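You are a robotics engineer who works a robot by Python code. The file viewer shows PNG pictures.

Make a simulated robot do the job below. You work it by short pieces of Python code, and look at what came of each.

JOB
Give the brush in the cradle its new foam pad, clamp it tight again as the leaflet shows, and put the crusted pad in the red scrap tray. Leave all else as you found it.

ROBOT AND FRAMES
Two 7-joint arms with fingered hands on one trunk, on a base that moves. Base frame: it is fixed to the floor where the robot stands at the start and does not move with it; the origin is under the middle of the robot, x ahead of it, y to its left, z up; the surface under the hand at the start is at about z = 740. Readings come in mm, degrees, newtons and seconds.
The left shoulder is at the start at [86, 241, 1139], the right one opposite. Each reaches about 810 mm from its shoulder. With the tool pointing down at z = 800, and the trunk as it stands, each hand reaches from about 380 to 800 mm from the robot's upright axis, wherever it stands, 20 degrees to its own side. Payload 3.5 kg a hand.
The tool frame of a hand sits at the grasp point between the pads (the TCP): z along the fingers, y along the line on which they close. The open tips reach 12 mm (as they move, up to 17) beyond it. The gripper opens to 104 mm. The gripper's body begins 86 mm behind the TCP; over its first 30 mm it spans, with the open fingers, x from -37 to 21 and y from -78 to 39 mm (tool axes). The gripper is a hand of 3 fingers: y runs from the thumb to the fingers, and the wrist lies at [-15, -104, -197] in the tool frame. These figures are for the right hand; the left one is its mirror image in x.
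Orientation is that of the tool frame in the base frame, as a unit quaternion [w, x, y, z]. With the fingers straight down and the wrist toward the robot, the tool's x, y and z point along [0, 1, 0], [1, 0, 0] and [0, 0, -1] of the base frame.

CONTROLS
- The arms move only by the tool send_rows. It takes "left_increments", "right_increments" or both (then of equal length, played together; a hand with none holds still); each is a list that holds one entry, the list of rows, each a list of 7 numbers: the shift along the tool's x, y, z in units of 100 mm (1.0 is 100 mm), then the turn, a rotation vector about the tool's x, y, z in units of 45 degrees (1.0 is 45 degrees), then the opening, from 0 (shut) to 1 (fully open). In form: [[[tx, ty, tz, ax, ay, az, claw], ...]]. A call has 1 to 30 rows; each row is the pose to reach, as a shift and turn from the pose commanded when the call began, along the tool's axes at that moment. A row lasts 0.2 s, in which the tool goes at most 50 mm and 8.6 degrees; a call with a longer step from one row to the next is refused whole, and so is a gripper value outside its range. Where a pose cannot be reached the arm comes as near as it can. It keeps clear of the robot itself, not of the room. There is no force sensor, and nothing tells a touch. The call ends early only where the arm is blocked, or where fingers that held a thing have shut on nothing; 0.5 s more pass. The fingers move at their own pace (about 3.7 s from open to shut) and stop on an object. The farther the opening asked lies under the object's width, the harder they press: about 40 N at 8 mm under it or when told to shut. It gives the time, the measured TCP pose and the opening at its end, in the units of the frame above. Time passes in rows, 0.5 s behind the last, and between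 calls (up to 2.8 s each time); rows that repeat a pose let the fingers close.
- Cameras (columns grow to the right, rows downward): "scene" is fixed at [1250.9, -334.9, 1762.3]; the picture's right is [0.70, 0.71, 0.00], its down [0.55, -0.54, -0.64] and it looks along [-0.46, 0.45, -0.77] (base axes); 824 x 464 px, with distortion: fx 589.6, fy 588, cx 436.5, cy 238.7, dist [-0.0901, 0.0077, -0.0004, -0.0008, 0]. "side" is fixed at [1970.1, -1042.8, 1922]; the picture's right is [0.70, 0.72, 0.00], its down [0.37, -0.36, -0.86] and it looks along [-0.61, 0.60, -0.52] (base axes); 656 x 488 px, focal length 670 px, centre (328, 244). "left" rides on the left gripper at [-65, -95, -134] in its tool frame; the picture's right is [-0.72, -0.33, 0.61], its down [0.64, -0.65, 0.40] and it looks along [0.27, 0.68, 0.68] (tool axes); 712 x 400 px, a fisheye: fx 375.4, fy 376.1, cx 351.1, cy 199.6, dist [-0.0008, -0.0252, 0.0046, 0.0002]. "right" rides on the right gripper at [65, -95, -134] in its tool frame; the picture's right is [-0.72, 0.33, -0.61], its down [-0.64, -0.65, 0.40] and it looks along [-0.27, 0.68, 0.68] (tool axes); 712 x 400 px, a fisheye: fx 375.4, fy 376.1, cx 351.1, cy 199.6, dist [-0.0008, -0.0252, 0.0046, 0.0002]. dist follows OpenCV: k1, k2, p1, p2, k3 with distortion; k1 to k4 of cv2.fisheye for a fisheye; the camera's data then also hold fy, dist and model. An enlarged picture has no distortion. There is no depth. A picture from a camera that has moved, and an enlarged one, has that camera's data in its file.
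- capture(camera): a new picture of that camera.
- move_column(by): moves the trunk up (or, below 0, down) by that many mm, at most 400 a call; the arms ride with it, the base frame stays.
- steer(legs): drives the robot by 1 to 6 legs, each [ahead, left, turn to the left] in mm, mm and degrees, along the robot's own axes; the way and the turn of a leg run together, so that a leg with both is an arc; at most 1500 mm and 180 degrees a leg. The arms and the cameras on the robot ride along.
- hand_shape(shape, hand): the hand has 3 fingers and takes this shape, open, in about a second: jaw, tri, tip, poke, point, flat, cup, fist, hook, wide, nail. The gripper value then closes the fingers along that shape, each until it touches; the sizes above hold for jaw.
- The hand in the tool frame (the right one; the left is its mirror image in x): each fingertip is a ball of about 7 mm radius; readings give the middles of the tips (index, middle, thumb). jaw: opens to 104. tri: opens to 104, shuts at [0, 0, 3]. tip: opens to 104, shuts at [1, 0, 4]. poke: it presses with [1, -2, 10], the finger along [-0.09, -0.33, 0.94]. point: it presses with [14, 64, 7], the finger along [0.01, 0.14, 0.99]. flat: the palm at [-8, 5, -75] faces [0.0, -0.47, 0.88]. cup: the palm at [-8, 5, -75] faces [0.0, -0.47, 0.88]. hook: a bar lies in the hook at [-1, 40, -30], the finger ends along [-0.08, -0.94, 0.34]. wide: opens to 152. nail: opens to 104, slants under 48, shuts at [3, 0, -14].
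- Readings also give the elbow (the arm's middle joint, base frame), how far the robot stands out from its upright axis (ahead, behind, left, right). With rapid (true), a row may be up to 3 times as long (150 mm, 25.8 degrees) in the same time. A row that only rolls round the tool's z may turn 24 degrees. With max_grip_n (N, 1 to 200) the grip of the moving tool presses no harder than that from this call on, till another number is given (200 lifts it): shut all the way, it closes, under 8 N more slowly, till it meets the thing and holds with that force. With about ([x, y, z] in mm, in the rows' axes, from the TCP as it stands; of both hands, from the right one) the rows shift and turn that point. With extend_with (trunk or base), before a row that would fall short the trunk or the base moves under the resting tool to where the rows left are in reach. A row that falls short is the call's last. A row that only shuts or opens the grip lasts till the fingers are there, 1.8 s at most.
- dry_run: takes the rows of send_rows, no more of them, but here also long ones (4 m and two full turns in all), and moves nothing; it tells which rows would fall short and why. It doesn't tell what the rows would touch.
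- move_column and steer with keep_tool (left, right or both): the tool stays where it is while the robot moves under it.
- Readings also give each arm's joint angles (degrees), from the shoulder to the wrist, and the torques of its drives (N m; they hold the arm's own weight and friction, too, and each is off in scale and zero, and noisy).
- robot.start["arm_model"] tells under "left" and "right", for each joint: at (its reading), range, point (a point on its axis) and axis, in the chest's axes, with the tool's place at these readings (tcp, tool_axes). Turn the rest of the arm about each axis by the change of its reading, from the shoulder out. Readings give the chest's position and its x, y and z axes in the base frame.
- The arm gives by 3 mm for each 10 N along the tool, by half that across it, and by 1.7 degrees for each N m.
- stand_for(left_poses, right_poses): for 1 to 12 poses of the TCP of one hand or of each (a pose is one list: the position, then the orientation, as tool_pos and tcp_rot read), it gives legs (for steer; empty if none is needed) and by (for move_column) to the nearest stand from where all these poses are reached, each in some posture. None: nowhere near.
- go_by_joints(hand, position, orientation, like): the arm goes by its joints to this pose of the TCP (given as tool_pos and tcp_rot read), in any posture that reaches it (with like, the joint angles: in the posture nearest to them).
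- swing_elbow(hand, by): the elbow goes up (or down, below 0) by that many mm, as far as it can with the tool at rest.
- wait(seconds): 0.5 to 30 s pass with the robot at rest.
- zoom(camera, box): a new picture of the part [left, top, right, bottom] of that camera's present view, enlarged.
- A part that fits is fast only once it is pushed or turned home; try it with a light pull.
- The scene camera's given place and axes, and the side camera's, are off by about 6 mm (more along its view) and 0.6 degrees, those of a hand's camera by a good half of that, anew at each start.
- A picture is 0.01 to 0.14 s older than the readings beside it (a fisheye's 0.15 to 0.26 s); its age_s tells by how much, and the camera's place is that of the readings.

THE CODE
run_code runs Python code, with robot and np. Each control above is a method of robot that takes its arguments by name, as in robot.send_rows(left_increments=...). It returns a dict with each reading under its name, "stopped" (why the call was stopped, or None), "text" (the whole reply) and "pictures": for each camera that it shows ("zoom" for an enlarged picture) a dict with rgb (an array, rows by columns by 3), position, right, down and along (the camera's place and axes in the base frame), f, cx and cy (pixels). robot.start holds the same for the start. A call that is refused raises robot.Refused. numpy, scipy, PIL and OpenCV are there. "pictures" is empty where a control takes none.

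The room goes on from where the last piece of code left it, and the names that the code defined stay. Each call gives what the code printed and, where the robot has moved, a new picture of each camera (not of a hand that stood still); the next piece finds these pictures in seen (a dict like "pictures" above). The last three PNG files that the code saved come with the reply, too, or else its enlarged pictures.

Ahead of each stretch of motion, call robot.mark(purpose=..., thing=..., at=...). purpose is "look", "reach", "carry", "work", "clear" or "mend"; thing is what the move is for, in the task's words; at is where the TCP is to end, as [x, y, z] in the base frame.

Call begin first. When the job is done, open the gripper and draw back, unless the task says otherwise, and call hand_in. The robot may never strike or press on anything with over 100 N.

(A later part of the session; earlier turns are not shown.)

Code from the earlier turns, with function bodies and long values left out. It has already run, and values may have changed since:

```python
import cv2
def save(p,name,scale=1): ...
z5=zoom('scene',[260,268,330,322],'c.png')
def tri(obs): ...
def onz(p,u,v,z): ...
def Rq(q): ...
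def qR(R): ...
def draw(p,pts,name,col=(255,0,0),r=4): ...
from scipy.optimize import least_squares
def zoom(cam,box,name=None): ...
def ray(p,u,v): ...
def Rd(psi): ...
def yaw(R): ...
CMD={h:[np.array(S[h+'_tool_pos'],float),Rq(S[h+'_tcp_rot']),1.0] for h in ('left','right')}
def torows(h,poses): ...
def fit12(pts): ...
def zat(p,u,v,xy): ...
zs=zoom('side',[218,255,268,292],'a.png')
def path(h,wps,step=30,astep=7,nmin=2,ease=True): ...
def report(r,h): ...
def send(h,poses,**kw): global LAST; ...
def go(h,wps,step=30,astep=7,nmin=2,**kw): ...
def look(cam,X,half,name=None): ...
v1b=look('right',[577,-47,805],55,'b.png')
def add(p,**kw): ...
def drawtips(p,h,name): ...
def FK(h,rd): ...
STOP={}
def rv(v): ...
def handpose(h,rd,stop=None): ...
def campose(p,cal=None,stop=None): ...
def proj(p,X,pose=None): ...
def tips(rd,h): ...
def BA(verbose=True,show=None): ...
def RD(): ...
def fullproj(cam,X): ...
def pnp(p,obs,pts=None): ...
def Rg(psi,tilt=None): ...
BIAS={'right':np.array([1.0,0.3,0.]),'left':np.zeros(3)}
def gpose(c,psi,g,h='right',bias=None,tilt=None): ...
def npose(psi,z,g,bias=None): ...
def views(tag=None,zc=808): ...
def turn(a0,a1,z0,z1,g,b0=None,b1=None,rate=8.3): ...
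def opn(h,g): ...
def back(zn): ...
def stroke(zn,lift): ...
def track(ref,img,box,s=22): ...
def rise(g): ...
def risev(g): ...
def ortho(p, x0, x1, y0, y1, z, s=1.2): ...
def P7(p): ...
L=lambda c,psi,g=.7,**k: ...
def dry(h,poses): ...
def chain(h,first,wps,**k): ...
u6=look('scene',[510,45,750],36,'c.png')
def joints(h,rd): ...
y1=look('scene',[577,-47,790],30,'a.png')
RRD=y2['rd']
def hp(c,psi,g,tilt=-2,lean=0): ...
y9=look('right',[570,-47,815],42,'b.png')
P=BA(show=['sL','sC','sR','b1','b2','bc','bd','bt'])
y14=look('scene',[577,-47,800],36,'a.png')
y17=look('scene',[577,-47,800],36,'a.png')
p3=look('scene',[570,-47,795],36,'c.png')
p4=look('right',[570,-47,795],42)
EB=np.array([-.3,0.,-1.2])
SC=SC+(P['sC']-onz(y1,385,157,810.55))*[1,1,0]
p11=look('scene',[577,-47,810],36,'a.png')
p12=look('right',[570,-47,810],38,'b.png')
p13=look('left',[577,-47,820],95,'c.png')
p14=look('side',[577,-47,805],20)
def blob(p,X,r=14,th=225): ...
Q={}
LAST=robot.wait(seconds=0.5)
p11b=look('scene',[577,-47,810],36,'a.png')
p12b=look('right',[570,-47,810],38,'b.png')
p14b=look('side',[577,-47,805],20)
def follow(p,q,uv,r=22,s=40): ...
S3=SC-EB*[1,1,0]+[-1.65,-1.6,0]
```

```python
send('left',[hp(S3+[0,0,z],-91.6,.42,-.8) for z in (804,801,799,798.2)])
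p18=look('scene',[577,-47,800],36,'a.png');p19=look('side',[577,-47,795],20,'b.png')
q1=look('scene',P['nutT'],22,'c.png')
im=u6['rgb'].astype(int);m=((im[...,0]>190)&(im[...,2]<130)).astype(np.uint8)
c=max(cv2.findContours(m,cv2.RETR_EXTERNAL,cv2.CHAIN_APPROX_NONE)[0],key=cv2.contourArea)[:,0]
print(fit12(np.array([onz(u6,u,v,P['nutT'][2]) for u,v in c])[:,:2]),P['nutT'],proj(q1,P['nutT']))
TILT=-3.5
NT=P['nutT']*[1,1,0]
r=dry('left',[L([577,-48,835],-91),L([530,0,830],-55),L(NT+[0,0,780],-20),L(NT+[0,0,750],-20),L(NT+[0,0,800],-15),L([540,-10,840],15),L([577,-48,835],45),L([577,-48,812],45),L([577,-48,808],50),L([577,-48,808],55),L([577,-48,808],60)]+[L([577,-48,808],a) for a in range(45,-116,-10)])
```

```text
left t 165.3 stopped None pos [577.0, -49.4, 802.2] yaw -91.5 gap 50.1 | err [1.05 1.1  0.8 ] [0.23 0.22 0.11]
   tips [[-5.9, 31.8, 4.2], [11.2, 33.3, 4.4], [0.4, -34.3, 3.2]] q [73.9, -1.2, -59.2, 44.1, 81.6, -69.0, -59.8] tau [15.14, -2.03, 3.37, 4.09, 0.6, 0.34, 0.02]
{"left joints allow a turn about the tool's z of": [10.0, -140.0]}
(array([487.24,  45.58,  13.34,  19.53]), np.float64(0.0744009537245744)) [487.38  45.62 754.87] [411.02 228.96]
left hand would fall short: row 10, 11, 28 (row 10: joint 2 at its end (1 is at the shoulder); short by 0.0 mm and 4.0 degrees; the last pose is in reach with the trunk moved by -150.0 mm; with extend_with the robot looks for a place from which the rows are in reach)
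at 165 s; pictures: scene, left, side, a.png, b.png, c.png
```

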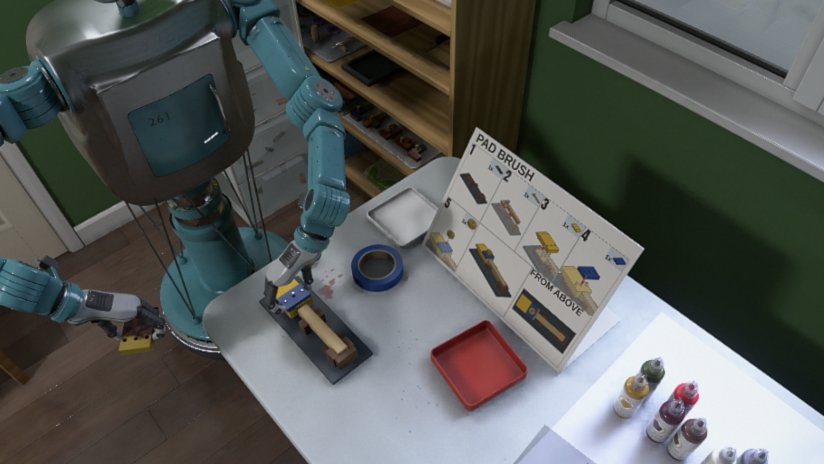

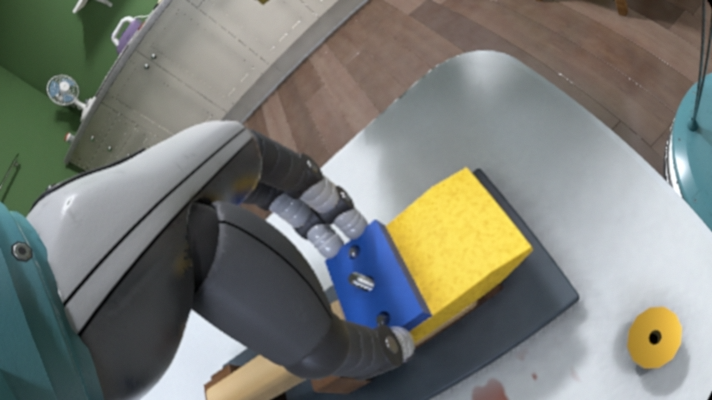

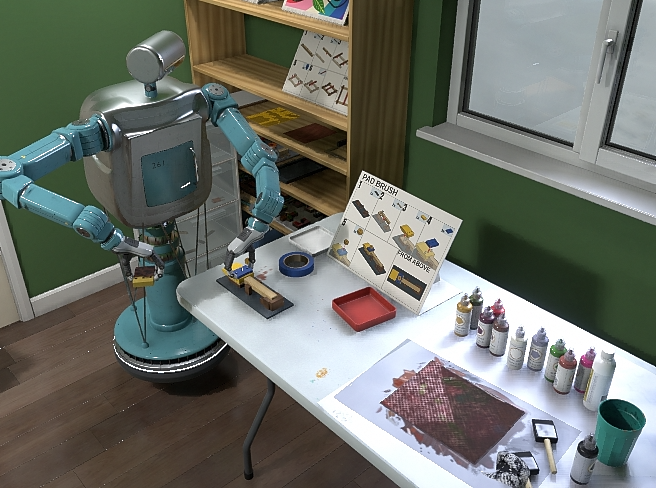

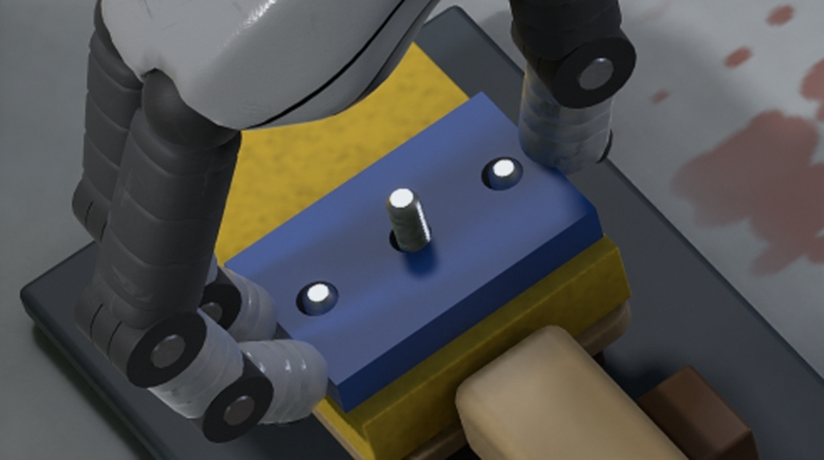

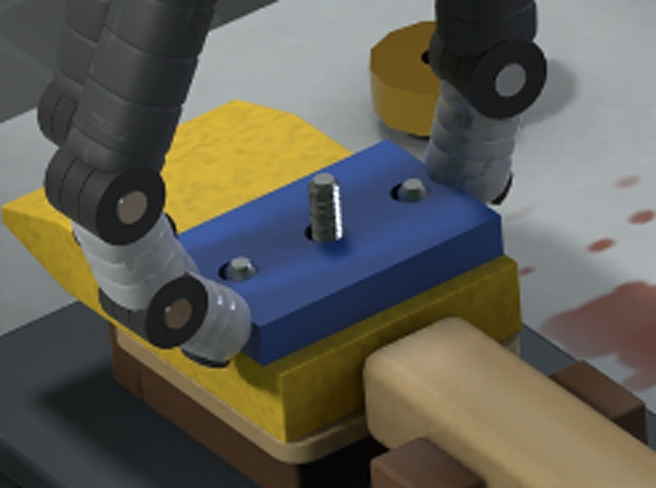

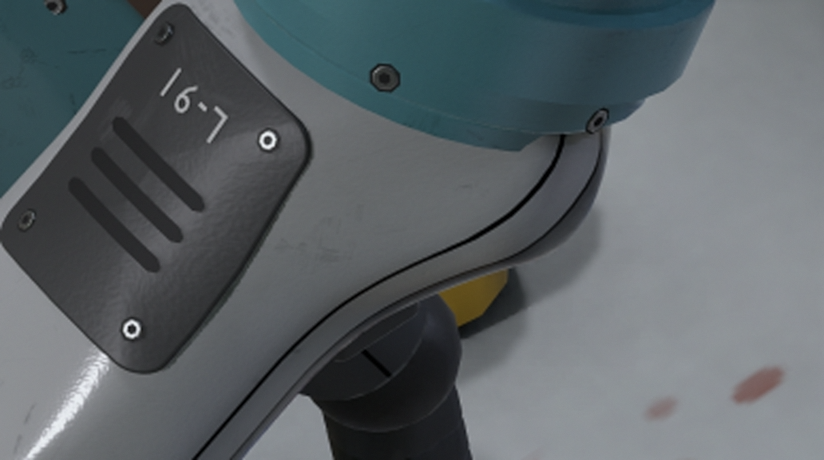

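```python
robot.mark(purpose='clear',thing='blue clamp plate',at=[577,-48,833])
send('left',[hp(S3+[0,0,z],-91.6,g,-.8) for z,g in ((798.9,.44),(798.9,.64),(805,.65),(817,.65),(830,.62))])
robot.mark(purpose='reach',thing='thumb nut',at=[487,45,752])
BIAS['left']=np.array([-.7,-1,0.3])
rows=path('left',[L([540,-10,835],-60,.5),L(NT+[3,-3,790],-20,.42),L(NT+[0,0,766],-10.5,.40)],step=20,astep=8)+[L(NT+[0,0,764],-10.5,.40)]
send('left',rows)
q2=look('left',P['nutT'],75,'a.png');q3=look('scene',[540,-10,790],45,'b.png');q4=look('left',[570,-47,795],50,'c.png');q5=look('right',[570,-47,795],38);q5['rd']=RRD;q6=look('scene',[577,-47,800],36);q7=look('side',[577,-47,810],24)
```

```text
left t 167.6 stopped None pos [577.3, -49.4, 833.5] yaw -91.5 gap 63.7 | err [1.35 1.1  0.3 ] [0.23 0.22 0.11]
   tips [[-5.5, 38.7, 4.1], [11.4, 40.0, 4.4], [0.2, -39.3, 3.3]] q [75.9, 0.0, -58.4, 48.1, 81.5, -71.8, -55.9] tau [14.94, -2.44, 4.09, 3.33, 0.66, 0.29, -0.08]
{"left joints allow a turn about the tool's z of": [10.0, -140.0]}
left t 170.5 stopped None pos [487.4, 43.5, 766.4] yaw -10.2 gap 42.2 | err [ 1.6   0.04 -0.46] [0.16 0.07 0.28]
   tips [[-6.7, 27.7, 4.0], [11.0, 28.3, 4.3], [0.7, -29.3, 3.0]] q [44.7, 21.6, -62.5, 110.4, 7.4, -82.7, 56.4] tau [9.02, -1.44, 4.38, 4.23, -0.49, 0.43, -0.01]
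{"left joints allow a turn about the tool's z of": [220.0, -60.0]}
at 171 s; pictures: scene, left, side, a.png, b.png, c.png
```

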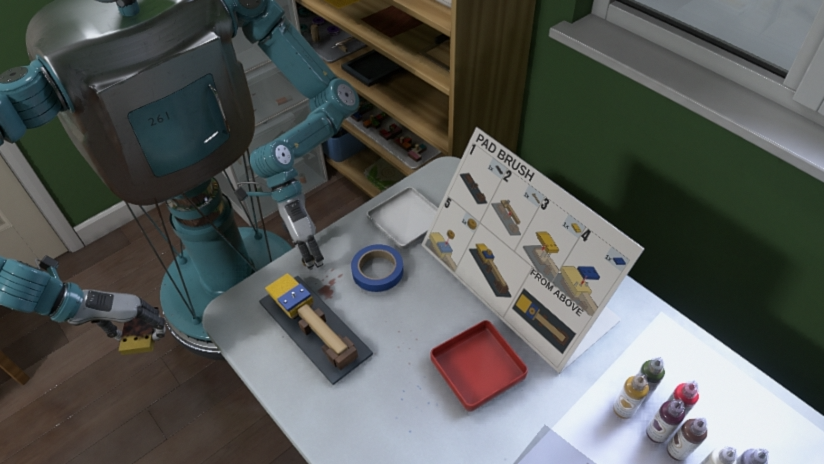

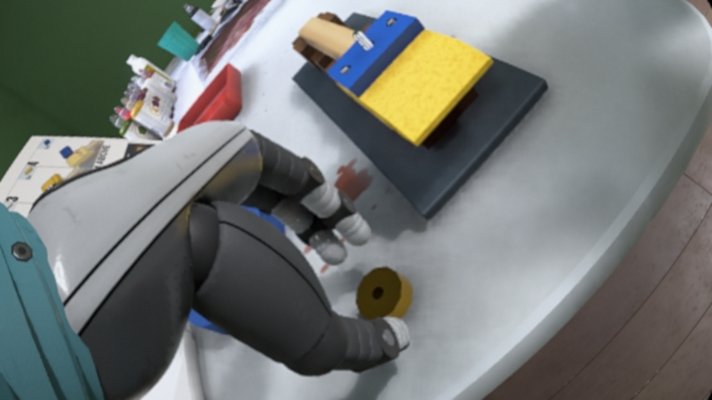

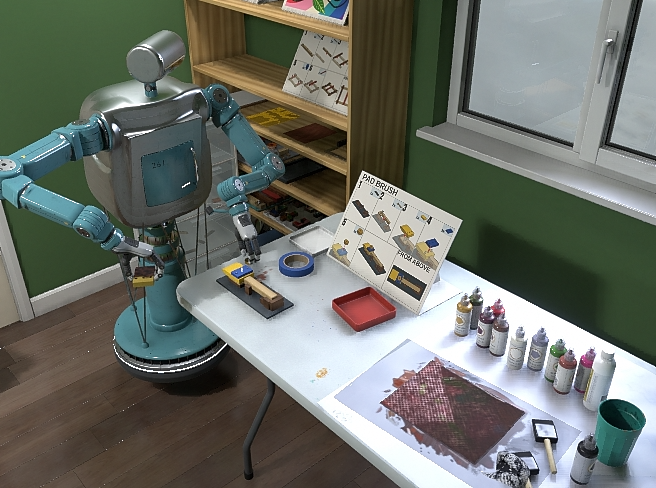

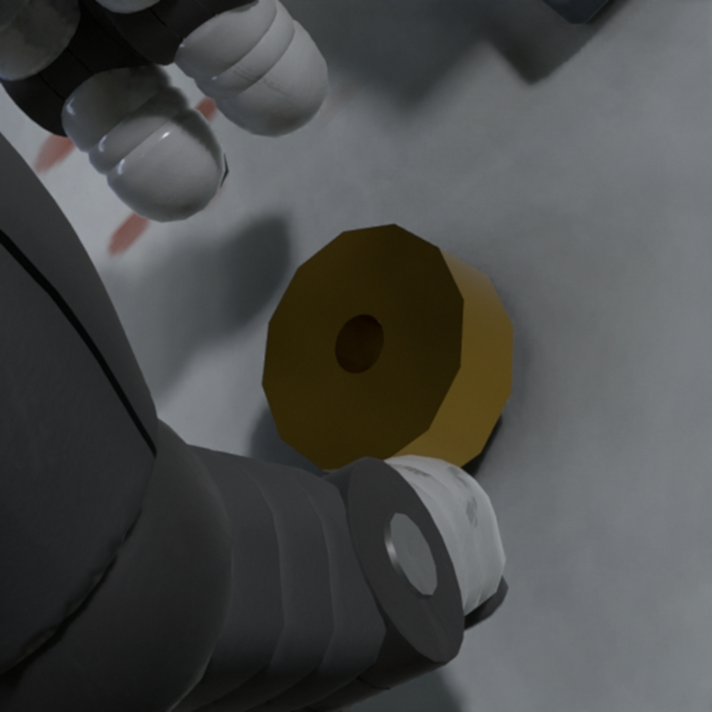

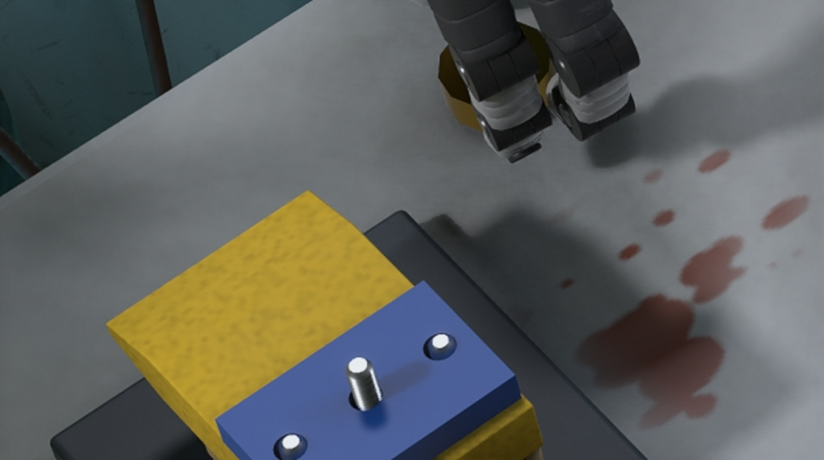

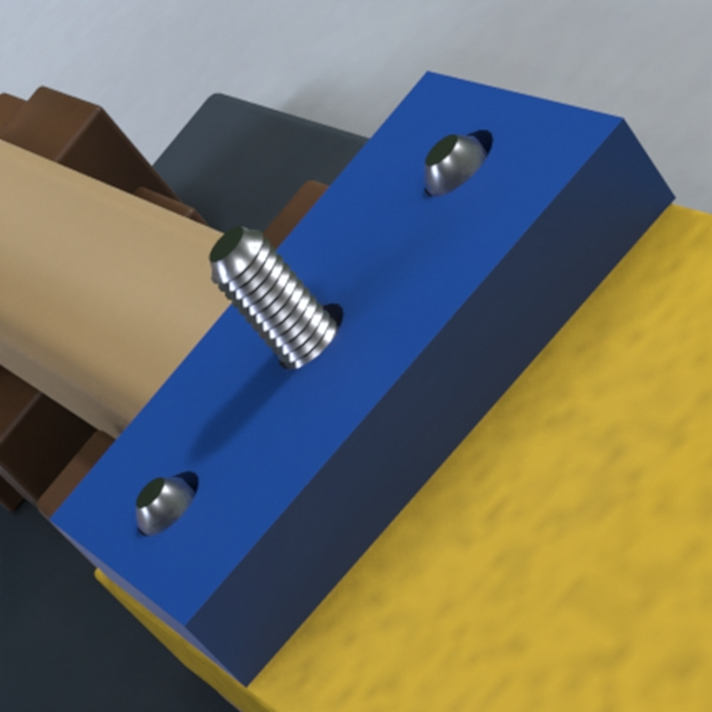

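```python
def pnp2(obs,pts=None):
    p=obs[0][0];h=p['cam'];k=(h,p['rd']['t']);pts=pts or P
    def res(e):
        cp=campose(p,None,{k:e})
        return np.concatenate([e/[.7,.7,.7,.15,.15,.15]]+[(proj(q,pts[n],cp)-uv)*np.linalg.norm(pts[n]-cp[0])/q['f']/.15 for q,n,uv in obs])
    r=least_squares(res,np.zeros(6));STOP[k]=r.x;t,R=handpose(h,p['rd'])
    print('stop corr',r.x,'rms',np.sqrt(np.mean(r.fun[6:]**2))*.15,'true',t,'yaw',yaw(R),'vs cmd',t-CMD[h][0]);return t,R
t,R=pnp2([(q2,'nutT',(359,343)),(q2,'spot3',(128,234)),(q4,'sC',(226,244)),(q4,'sL',(150,493)),(q4,'sR',(441,149))])
e=t-CMD['left'][0];assert np.abs(e).max()<2.5;BIAS['left']=-e
send('left',[L(NT+[0,0,z],-10.5,g) for z,g in ((761,.39),(756,.37),(752.5,.35),(751,.33),(751,.33),(751,.15))],max_grip_n=12)
q8=look('left',P['nutT'],75,'a.png');q9=look('right',P['nutT'],30,'b.png');q9['rd']=RRD;q10=look('side',P['nutT'],20,'c.png')
```

```text
stop corr [ 1.89 -0.06  0.66  0.   -0.06 -0.31] rms 0.13662003118785454 true [489.29  43.44 767.06] yaw -10.53772588277306 vs cmd [ 3.49 -0.02  0.19]
Traceback (most recent call last):
  File "code70", line 10, in <module>
    e=t-CMD['left'][0];assert np.abs(e).max()<2.5;BIAS['left']=-e
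                              ^^^^^^^^^^^^^^^^^^^
AssertionError
at 171 s; pictures: none, as the robot has not moved
```

```python
print(FK('left',LAST)[0]-CMD['left'][0])
BIAS['left']=np.array([-2.8,0,0])
send('left',[L(NT+[0,0,z],-10.5,g) for z,g in ((761,.39),(756,.37),(752.5,.35),(751,.33),(751,.33),(751,.15))],max_grip_n=12)
q8=look('left',P['nutT'],75,'a.png');q9=look('right',P['nutT'],30,'b.png');q9['rd']=RRD;q10=look('side',P['nutT'],20,'c.png');q11=look('left',[570,-47,795],50)
```

```text
[ 1.72 -0.54  0.25]
left t 172.9 stopped None pos [482.7, 45.2, 752.7] yaw -10.2 gap 19.6 | err [-1.    0.74 -0.86] [0.01 0.24 0.27]
   tips [[-6.3, 15.4, 4.0], [10.8, 15.6, 3.8], [-0.8, -17.8, 3.6]] q [43.3, 22.1, -63.1, 109.6, 6.2, -80.8, 56.7] tau [8.83, -0.3, 4.12, 3.96, -0.44, 0.33, -0.04]
{"left joints allow a turn about the tool's z of": [220.0, -70.0]}
at 173 s; pictures: scene, left, side, a.png, b.png, c.png
```

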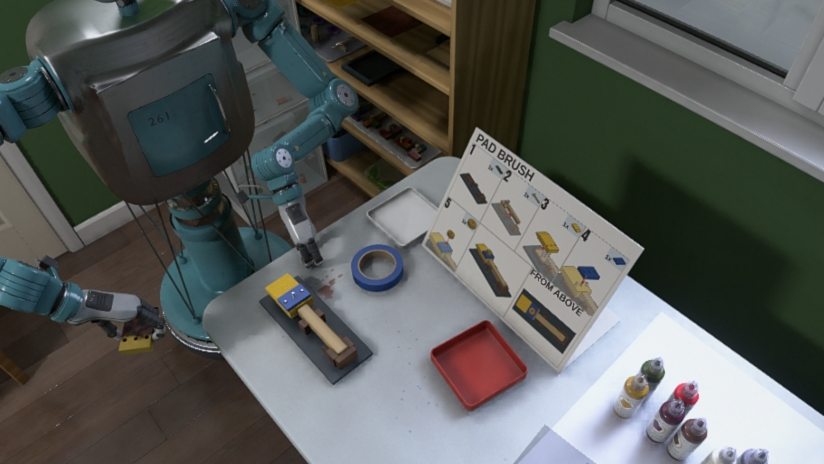

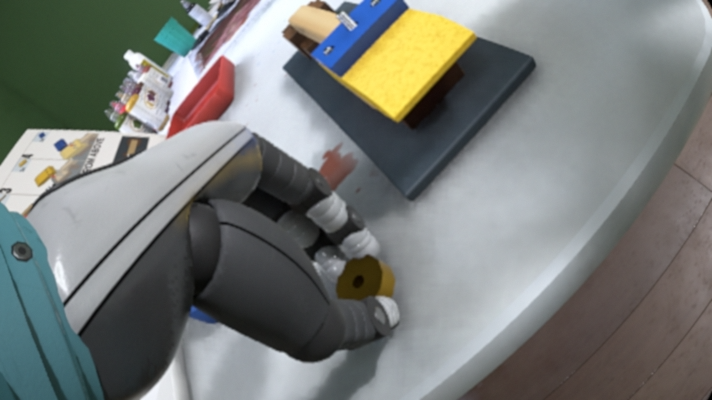

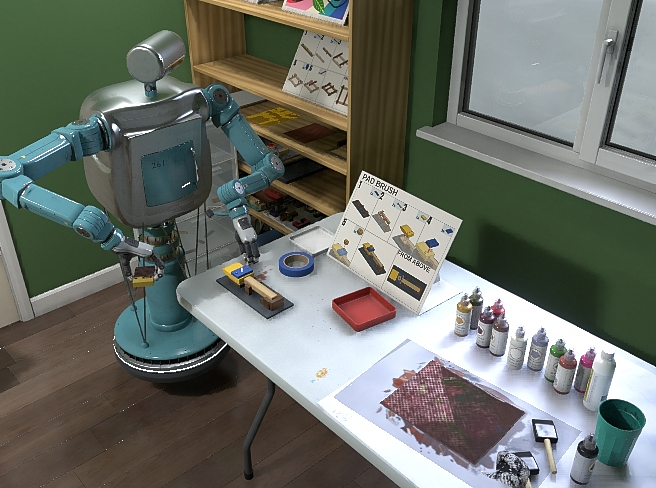

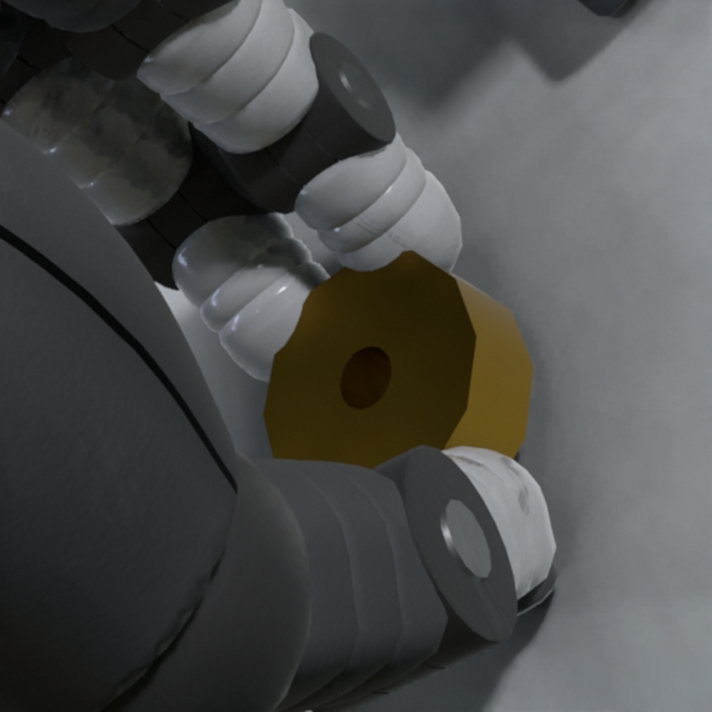

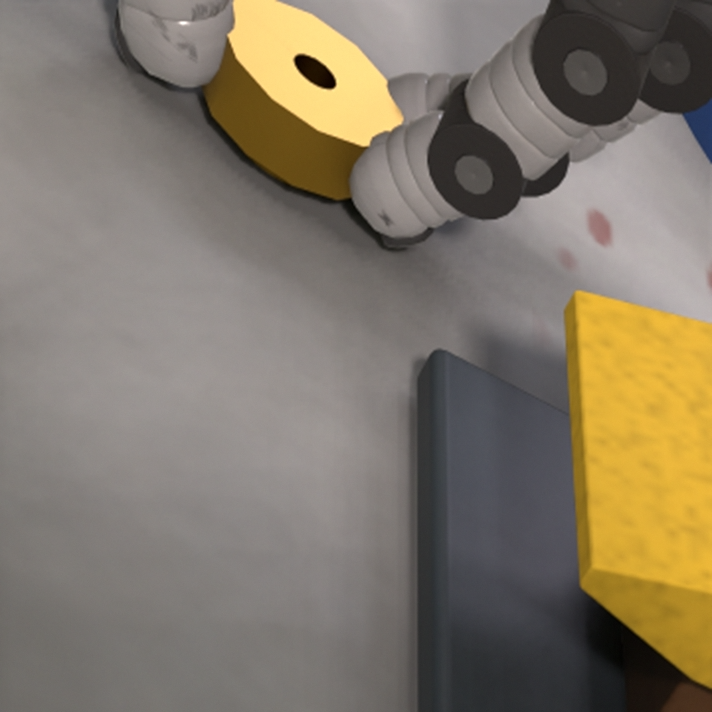

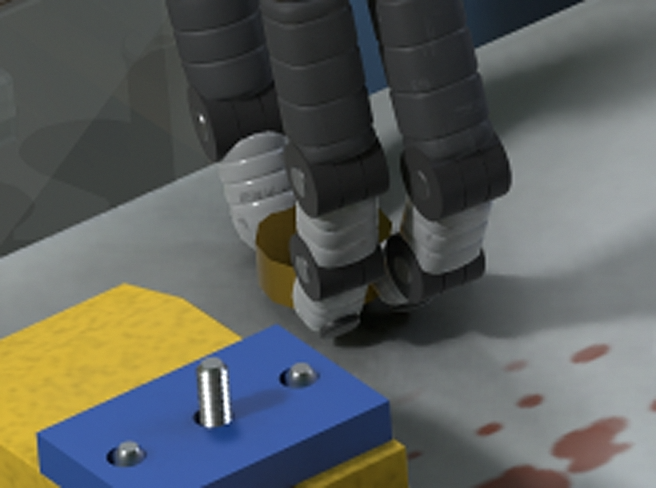

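```python
X,e=tri([(q8,366,377),(q9,315,71)]);t,R=handpose('left',LAST);print(X,e,R.T@(X-t))
a_=blob(q6,P['sC']);SC=(onz(q6,*a_,810.55)+(P['sC']-onz(y1,*blob(y1,P['sC'],18),810.55)))*[1,1,0];print(SC)
robot.mark(purpose='carry',thing='thumb nut, onto the stud',at=[577,-49,816])
BIAS['left']=np.array([-.8,0,0])
rows=chain('left',[L(NT+[0,0,z],-10.5,.15,bias=(-2.8,0,0)) for z in (754,762)],[L(NT+[8,-6,810],0,.15),L([555,-28,843],32,.15),L(SC+[0,0,830],45,.15)],step=20,astep=7)+[L(SC+[0,0,826],45,.15),L(SC+[0,0,825.5],45,.15)]
r=dry('left',rows);assert 'every' in r['text']
send('left',rows)
r1=look('left',SC+[0,0,822],70,'a.png');r2=look('scene',SC+[0,0,818],26,'b.png');r3=look('right',SC+[0,0,815],32,'c.png');r3['rd']=RRD;r4=look('side',SC+[0,0,815],16)
```

```text
[484.15  47.41 754.64] [1.11 1.11] [ 2.44  1.15 -1.88]
[577.14 -48.71   0.  ]
every row is in reach
left t 176.3 stopped None pos [576.8, -49.6, 826.8] yaw 45.1 gap 18.6 | err [ 0.01  0.5  -1.26] [0.2  0.25 0.09]
   tips [[-6.3, 15.4, 4.0], [10.8, 15.6, 3.8], [0.2, -18.4, 1.9]] q [72.0, -19.7, -67.1, 48.9, 8.7, -104.0, 99.7] tau [12.44, -4.03, 2.88, 4.0, -0.71, -0.04, -0.02]
{"left joints allow a turn about the tool's z of": [150.0, 0.0]}
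at 176 s; pictures: scene, left, side, a.png, b.png, c.png
```

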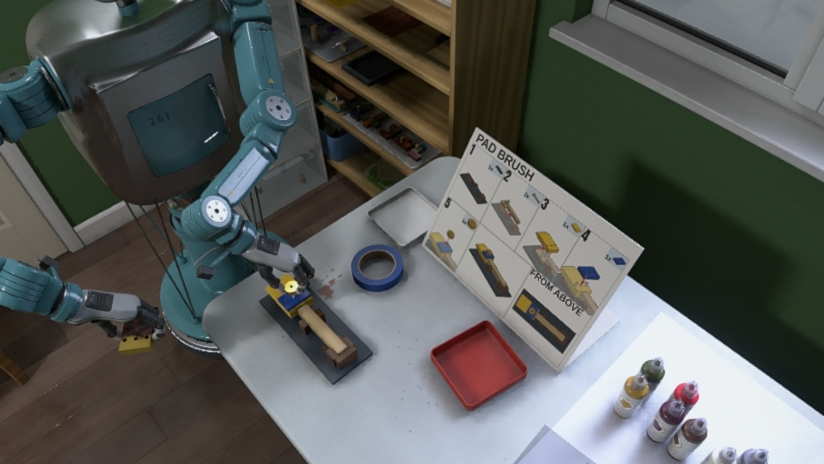

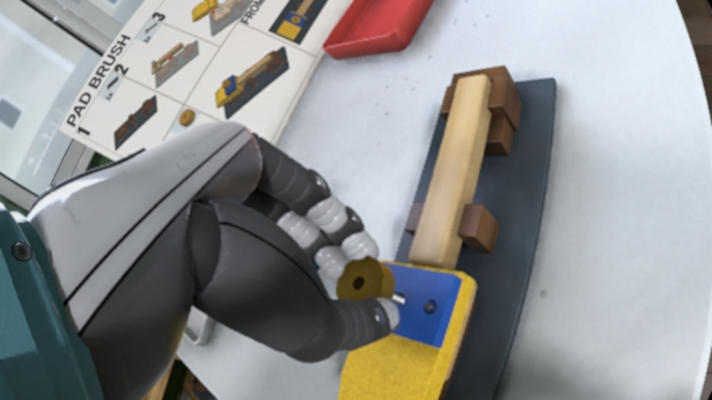

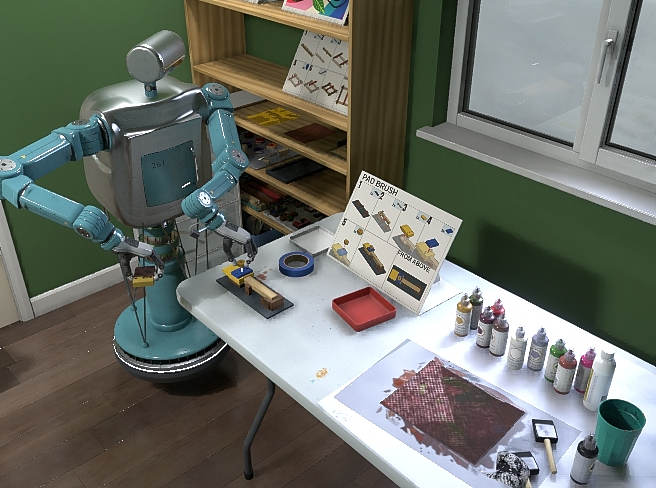

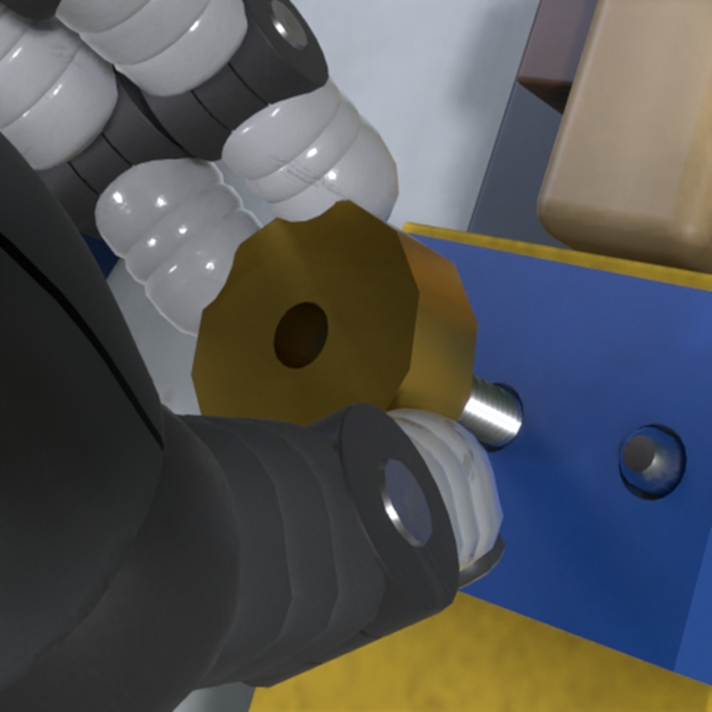

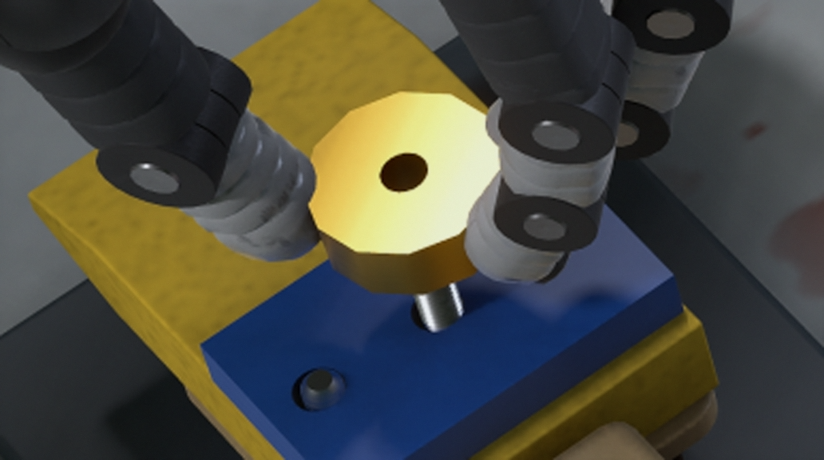

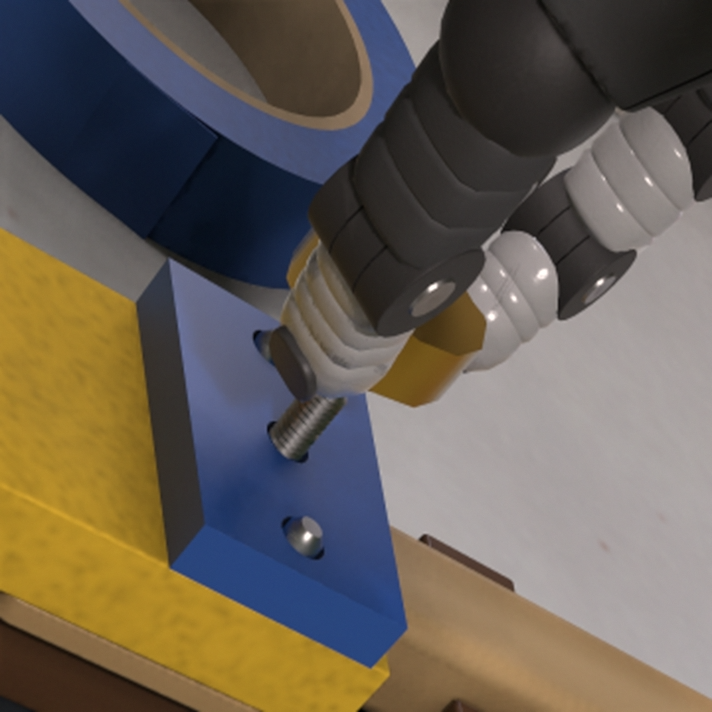

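```python
save(r4,'a.png')
PP=dict(P);PP['d']=tri([(r2,201,345),(r3,205,525)])[0];print(tri([(r2,201,345),(r3,205,525)]),tri([(r2,317,380),(r3,312,530)]))
PP['sR']=tri([(r2,317,380),(r3,312,530)])[0]
t,R=pnp2([(r1,'sR',(638,452)),(r1,'d',(674,668))],PP)
RV=13/np.cos(np.radians(15))
def nutpts(x):
    a=np.radians(np.arange(12)*30+15+x[5]);V=np.c_[RV*np.cos(a),RV*np.sin(a),np.zeros(12)]
    M=rv([x[3],x[4],0]);return x[:3]+V@M.T,x[:3]+(V-[0,0,10])@M.T
def fitnut(cen,top,bot,x0):
    def res(x):
        T,B=nutpts(x);out=[]
        for p,u,v in cen: out+=list((proj(p,x[:3])-[u,v])*np.linalg.norm(x[:3]-p['position'])/p['f']*2)
        for lst,W in ((top,T),(bot,B)):
            for p,u,v in lst:
                d=proj(p,W)-[u,v];out+=list(d[np.argmin((d**2).sum(1))]*np.linalg.norm(x[:3]-p['position'])/p['f'])
        return np.array(out)
    best=min((least_squares(res,np.r_[x0,0,0,a0],loss='soft_l1',f_scale=.2) for a0 in (0,10,20)),key=lambda r:r.cost)
    x=best.x;print('nut top',x[:3],'tilt',x[3:5],'flat',x[5]%30,'rms',np.sqrt(np.mean(best.fun**2)),'bottom',x[:3]+rv([x[3],x[4],0])@[0,0,-14]);return x
cen=[(r1,301,334),(r2,404,172)];print(tri(cen))
top=[(r1,*uv) for uv in ((346,199),(398,232),(419,295),(409,367),(193,374),(276,218))]+[(r2,*uv) for uv in ((400,91),(441,94),(358,107),(325,137),(324,235),(355,252),(398,254),(440,242))]+[(r3,485,321),(r3,480,349),(r3,456,356)]
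bot=[(r1,456,265),(r1,478,325),(r1,471,393),(r2,366,291),(r2,334,272),(r3,415,407)]
x=fitnut(cen,top,bot,tri(cen)[0]);print('in tool',R.T@(x[:3]-t))
```

```text
(array([558.16, -76.38, 798.83]), array([0.09, 0.09])) (array([576.44, -69.12, 801.13]), array([0.28, 0.28]))
stop corr [ 1.41  1.45  0.88  0.01  0.01 -0.05] rms 0.14430090097041098 true [578.21 -48.15 827.68] yaw 45.014966608014674 vs cmd [ 1.42  1.94 -0.39]
(array([576.2 , -47.47, 829.71]), array([0.15, 0.15]))
nut top [576.29 -48.07 830.21] tilt [ 2.74 -0.96] flat 10.620271420909335 rms 0.710458978105805 bottom [576.53 -47.4  816.22]
in tool [ 1.44 -1.14 -2.59]
at 176 s; pictures: a.png
```

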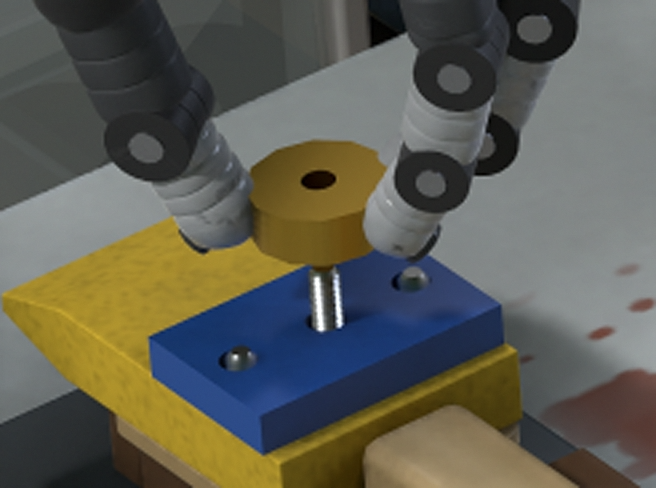

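```python
cen=[(r1,301,334),(r2,404,172),(r4,318,179)];print(tri(cen),tri(cen[1:]))
T,B=nutpts(x)
for lst,W in ((top,T),(bot,B)):
    for p,u,v in lst:
        d=proj(p,W)-[u,v];print(p['cam'],(u,v),d[np.argmin((d**2).sum(1))]*np.linalg.norm(x[:3]-p['position'])/p['f'])
def overlay(ps,x,name,half=150):
    T,B=nutpts(x);ims=[]
    for p in ps:
        im=cv2.resize(p['rgb'],None,fx=2,fy=2,interpolation=cv2.INTER_CUBIC)
        for W,c in ((T,(255,0,0)),(B,(0,255,0))):
            for u in proj(p,W): cv2.circle(im,tuple(np.round(u*2+.5).astype(int).tolist()),3,c,1)
        u=np.round(proj(p,x[:3])*2+.5).astype(int);cv2.circle(im,tuple(u.tolist()),3,(255,0,0),1)
        h=int(22*2*p['f']/np.linalg.norm(x[:3]-p['position']));u=np.round(proj(p,x[:3]-[0,0,5])*2).astype(int)
        im=cv2.copyMakeBorder(im,h,h,h,h,cv2.BORDER_CONSTANT)[u[1]:u[1]+2*h,u[0]:u[0]+2*h];ims.append(cv2.resize(im,(500,500),interpolation=cv2.INTER_AREA))
    save(np.vstack([np.hstack(ims[:2]),np.hstack(ims[2:4])]),name)
overlay([r1,r2,r3,r4],x,'a.png')
```

```text
(array([576.18, -47.51, 829.66]), array([0.12, 0.19, 0.1 ])) (array([575.69, -47.22, 829.21]), array([0.03, 0.03]))
left (346, 199) [0.24 0.28]
left (398, 232) [-0.36  0.09]
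left (419, 295) [-0.18 -0.14]
left (409, 367) [-0.09  0.13]
left (193, 374) [ 0.04 -0.48]
left (276, 218) [ 1.64 -1.18]
scene (400, 91) [-0.46  0.73]
scene (441, 94) [0.64 0.55]
scene (358, 107) [-1.29  1.16]
scene (325, 137) [-1.48  1.84]
scene (324, 235) [-0.96 -0.96]
scene (355, 252) [-0.14 -0.17]
scene (398, 254) [ 0.77 -0.2 ]
scene (440, 242) [ 1.68 -1.26]
right (485, 321) [0.02 0.26]
right (480, 349) [-0.09  0.01]
right (456, 356) [-0.15  0.06]
left (456, 265) [-0.53 -0.09]
left (478, 325) [-0.39 -0.17]
left (471, 393) [-0.46  0.25]
scene (366, 291) [0.76 0.  ]
scene (334, 272) [ 0.11 -0.49]
right (415, 407) [-0.53 -0.12]
at 176 s; pictures: a.png
```

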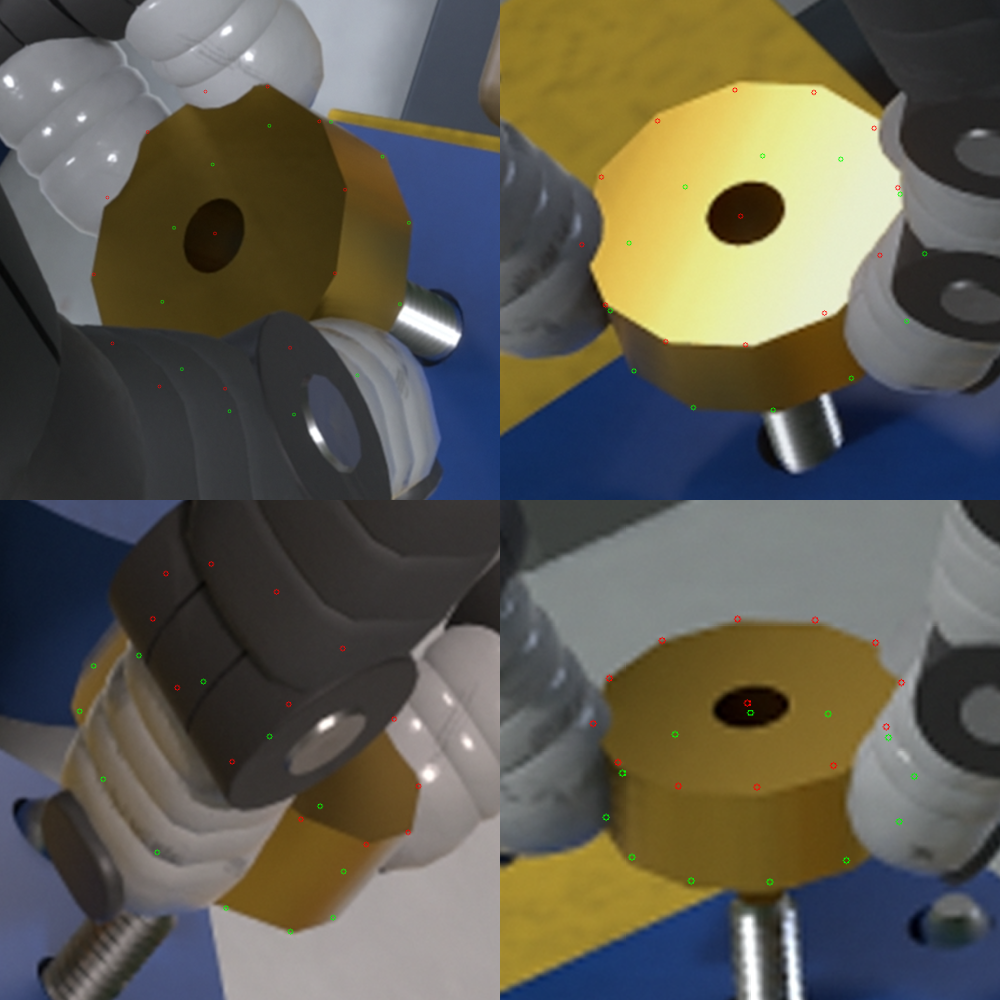

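```python
from scipy.ndimage import map_coordinates as mc
def nutpts(x):
    a=np.radians(np.arange(12)*30+15+x[5]);r=x[6] if len(x)>6 else RV;V=np.c_[r*np.cos(a),r*np.sin(a),np.zeros(12)]
    M=rv([x[3],x[4],0]);return x[:3]+V@M.T,x[:3]+(V-[0,0,x[7] if len(x)>7 else 10])@M.T
def edgefit(ps,x0,cen=(),rng=(1.3,.8,.5,.4),verbose=True):
    x=np.array(list(x0[:6])+[13.55,10.])
    ims=[cv2.GaussianBlur(p['rgb'].astype(np.float32),(0,0),.8) for p in ps]
    for w in rng:
        T,B=nutpts(x);obs=[];ax=rv([x[3],x[4],0])[:,2]
        for p,im in zip(ps,ims):
            o,_=campose(p);s=p['f']/np.linalg.norm(x[:3]-o)
            for ring,W in enumerate((T,B)):
                for i in range(12):
                    A,Bb=W[i],W[(i+1)%12];mid=(A+Bb)/2;n3=mid-W.mean(0)
                    if ring==1 and n3@(o-mid)/13/np.linalg.norm(o-mid)<.15: continue
                    a,b=proj(p,A),proj(p,Bb);d=(b-a)/np.linalg.norm(b-a);n=np.array([d[1],-d[0]])
                    if n@(proj(p,mid)-proj(p,W.mean(0)))<0: n=-n
                    for f in (.15,.32,.5,.68,.85):
                        c=a+(b-a)*f;ts=np.arange(-w*s-3,w*s+3.01,.25);uv=c+ts[:,None]*n
                        v=np.stack([mc(im[...,k],[uv[:,1],uv[:,0]],order=1,mode='nearest') for k in range(3)],-1)
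                        g=np.linalg.norm(v[8:]-v[:-8],axis=1);j=np.argmax(g[8:-8])+8
                        ins,out=v[max(j+4-10,0)],v[min(j+4+10,len(v)-1)]
                        if g[j]<10 or ins[2]>.8*ins[0]: continue
                        if (out.max()-out.min())<.22*out.max(): continue
                        obs.append((p,ring,i,uv[j+4],s))
        def res(x):
            Ws=nutpts(x);out=[];pc={id(p):[proj(p,W) for W in Ws] for p in ps}
            for p,ring,i,uv,s in obs:
                a,b=pc[id(p)][ring][i],pc[id(p)][ring][(i+1)%12];d=(b-a)/np.linalg.norm(b-a);out.append(((uv-a)[0]*d[1]-(uv-a)[1]*d[0])/s)
            for p,u,v in cen: out+=list((proj(p,x[:3])-[u,v])*np.linalg.norm(x[:3]-p['position'])/p['f']*2)
            return np.array(out+[(x[6]-13.55),(x[7]-10)])
        r=least_squares(res,x,loss='cauchy',f_scale=.15);x=r.x
    if verbose: print('nut top',x[:3],'tilt',x[3:5],'flat %.1f'%(x[5]%30),'r,h',x[6:],'n',len(obs),'med %.3f'%np.median(np.abs(r.fun)),'bottom',x[:3]+rv([x[3],x[4],0])@[0,0,-14])
    return x
x0=np.r_[tri(cen)[0],1,0,8]
x=edgefit([r1,r2,r4],x0,cen);xa=edgefit([r2,r4],x,cen);xb=edgefit([r1],x,cen)
overlay([r1,r2,r3,r4],x,'a.png')
xr=edgefit([v1b,z5,zs],np.r_[P['nut'],0,0,12.8])
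```

```text
nut top [575.7  -47.25 829.19] tilt [1.46 0.11] flat 11.3 r,h [14.03 10.15] n 95 med 0.067 bottom [575.67 -46.89 815.19]
nut top [575.47 -47.15 828.9 ] tilt [ 1.41 -0.02] flat 11.2 r,h [14.03 10.08] n 76 med 0.030 bottom [575.48 -46.8  814.91]
nut top [576.26 -47.59 829.65] tilt [ 1.54 -0.46] flat 10.8 r,h [13.86 10.04] n 22 med 0.019 bottom [576.37 -47.21 815.66]
nut top [576.2  -47.89 812.61] tilt [0.22 0.14] flat 12.6 r,h [14.05 10.03] n 131 med 0.053 bottom [576.17 -47.84 798.61]
at 176 s; pictures: a.png
```

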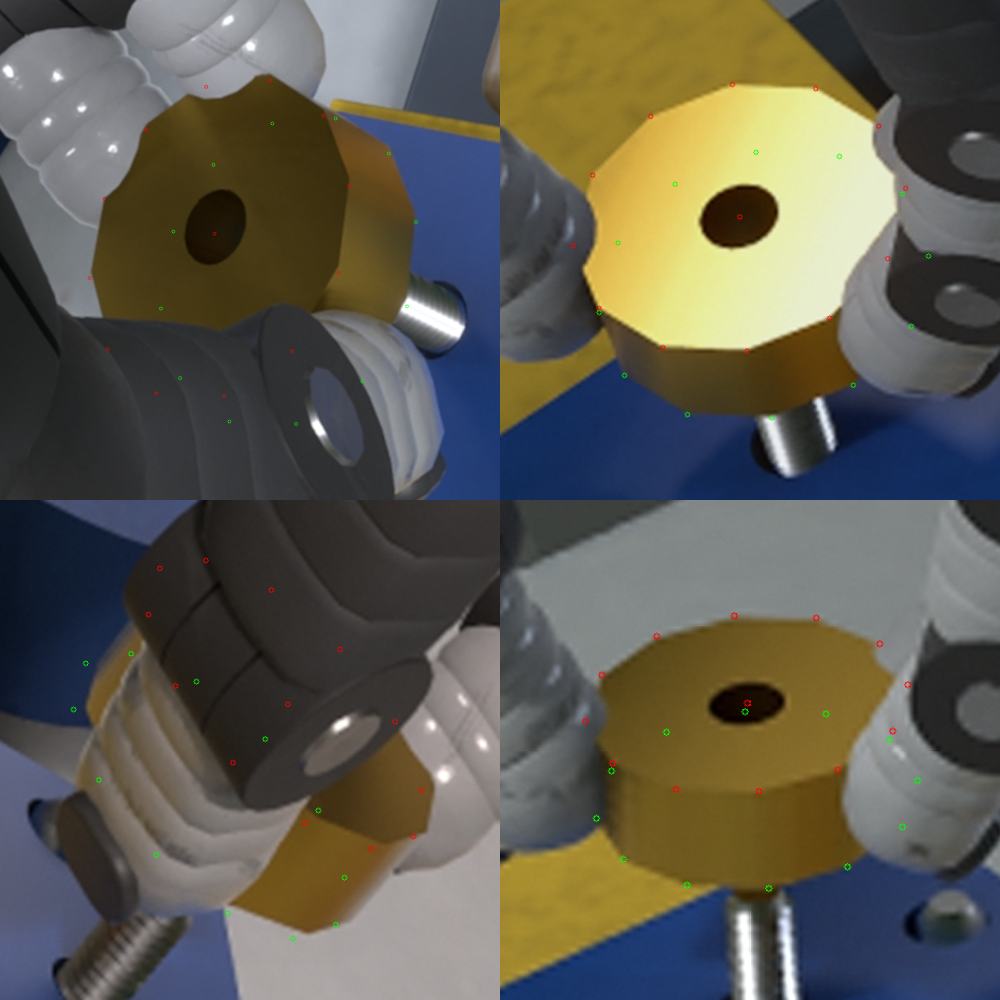

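```python
x=edgefit([r1,r2,r3,r4],np.r_[576.4,-47.8,830,1.4,0,11],cen,rng=(.7,.5,.4))
xa=edgefit([r2,r3,r4],x,(),rng=(.5,.4))
overlay([r1,r2,r3,r4],xa,'a.png')
print('stud from scene+right',tri([(q6,*blob(q6,P['sC'])),(q5,*blob(q5,P['sC'],16,175))]))
save(q5,'b.png');print(proj(q5,P['sC']),proj(q5,P['sR']),proj(r3,P['sR']))
```

```text
nut top [576.17 -47.5  829.81] tilt [2.05 0.98] flat 10.8 r,h [13.91 10.42] n 112 med 0.095 bottom [575.93 -47.   815.82]
nut top [576.28 -47.61 830.03] tilt [1.57 2.21] flat 11.7 r,h [13.75 10.62] n 89 med 0.109 bottom [575.74 -47.22 816.04]
stud from scene+right (array([577.03, -48.7 , 810.74]), array([0.11, 0.11]))
[458.37 323.83] [434.61 469.84] [308.81 529.14]
at 176 s; pictures: a.png, b.png
```

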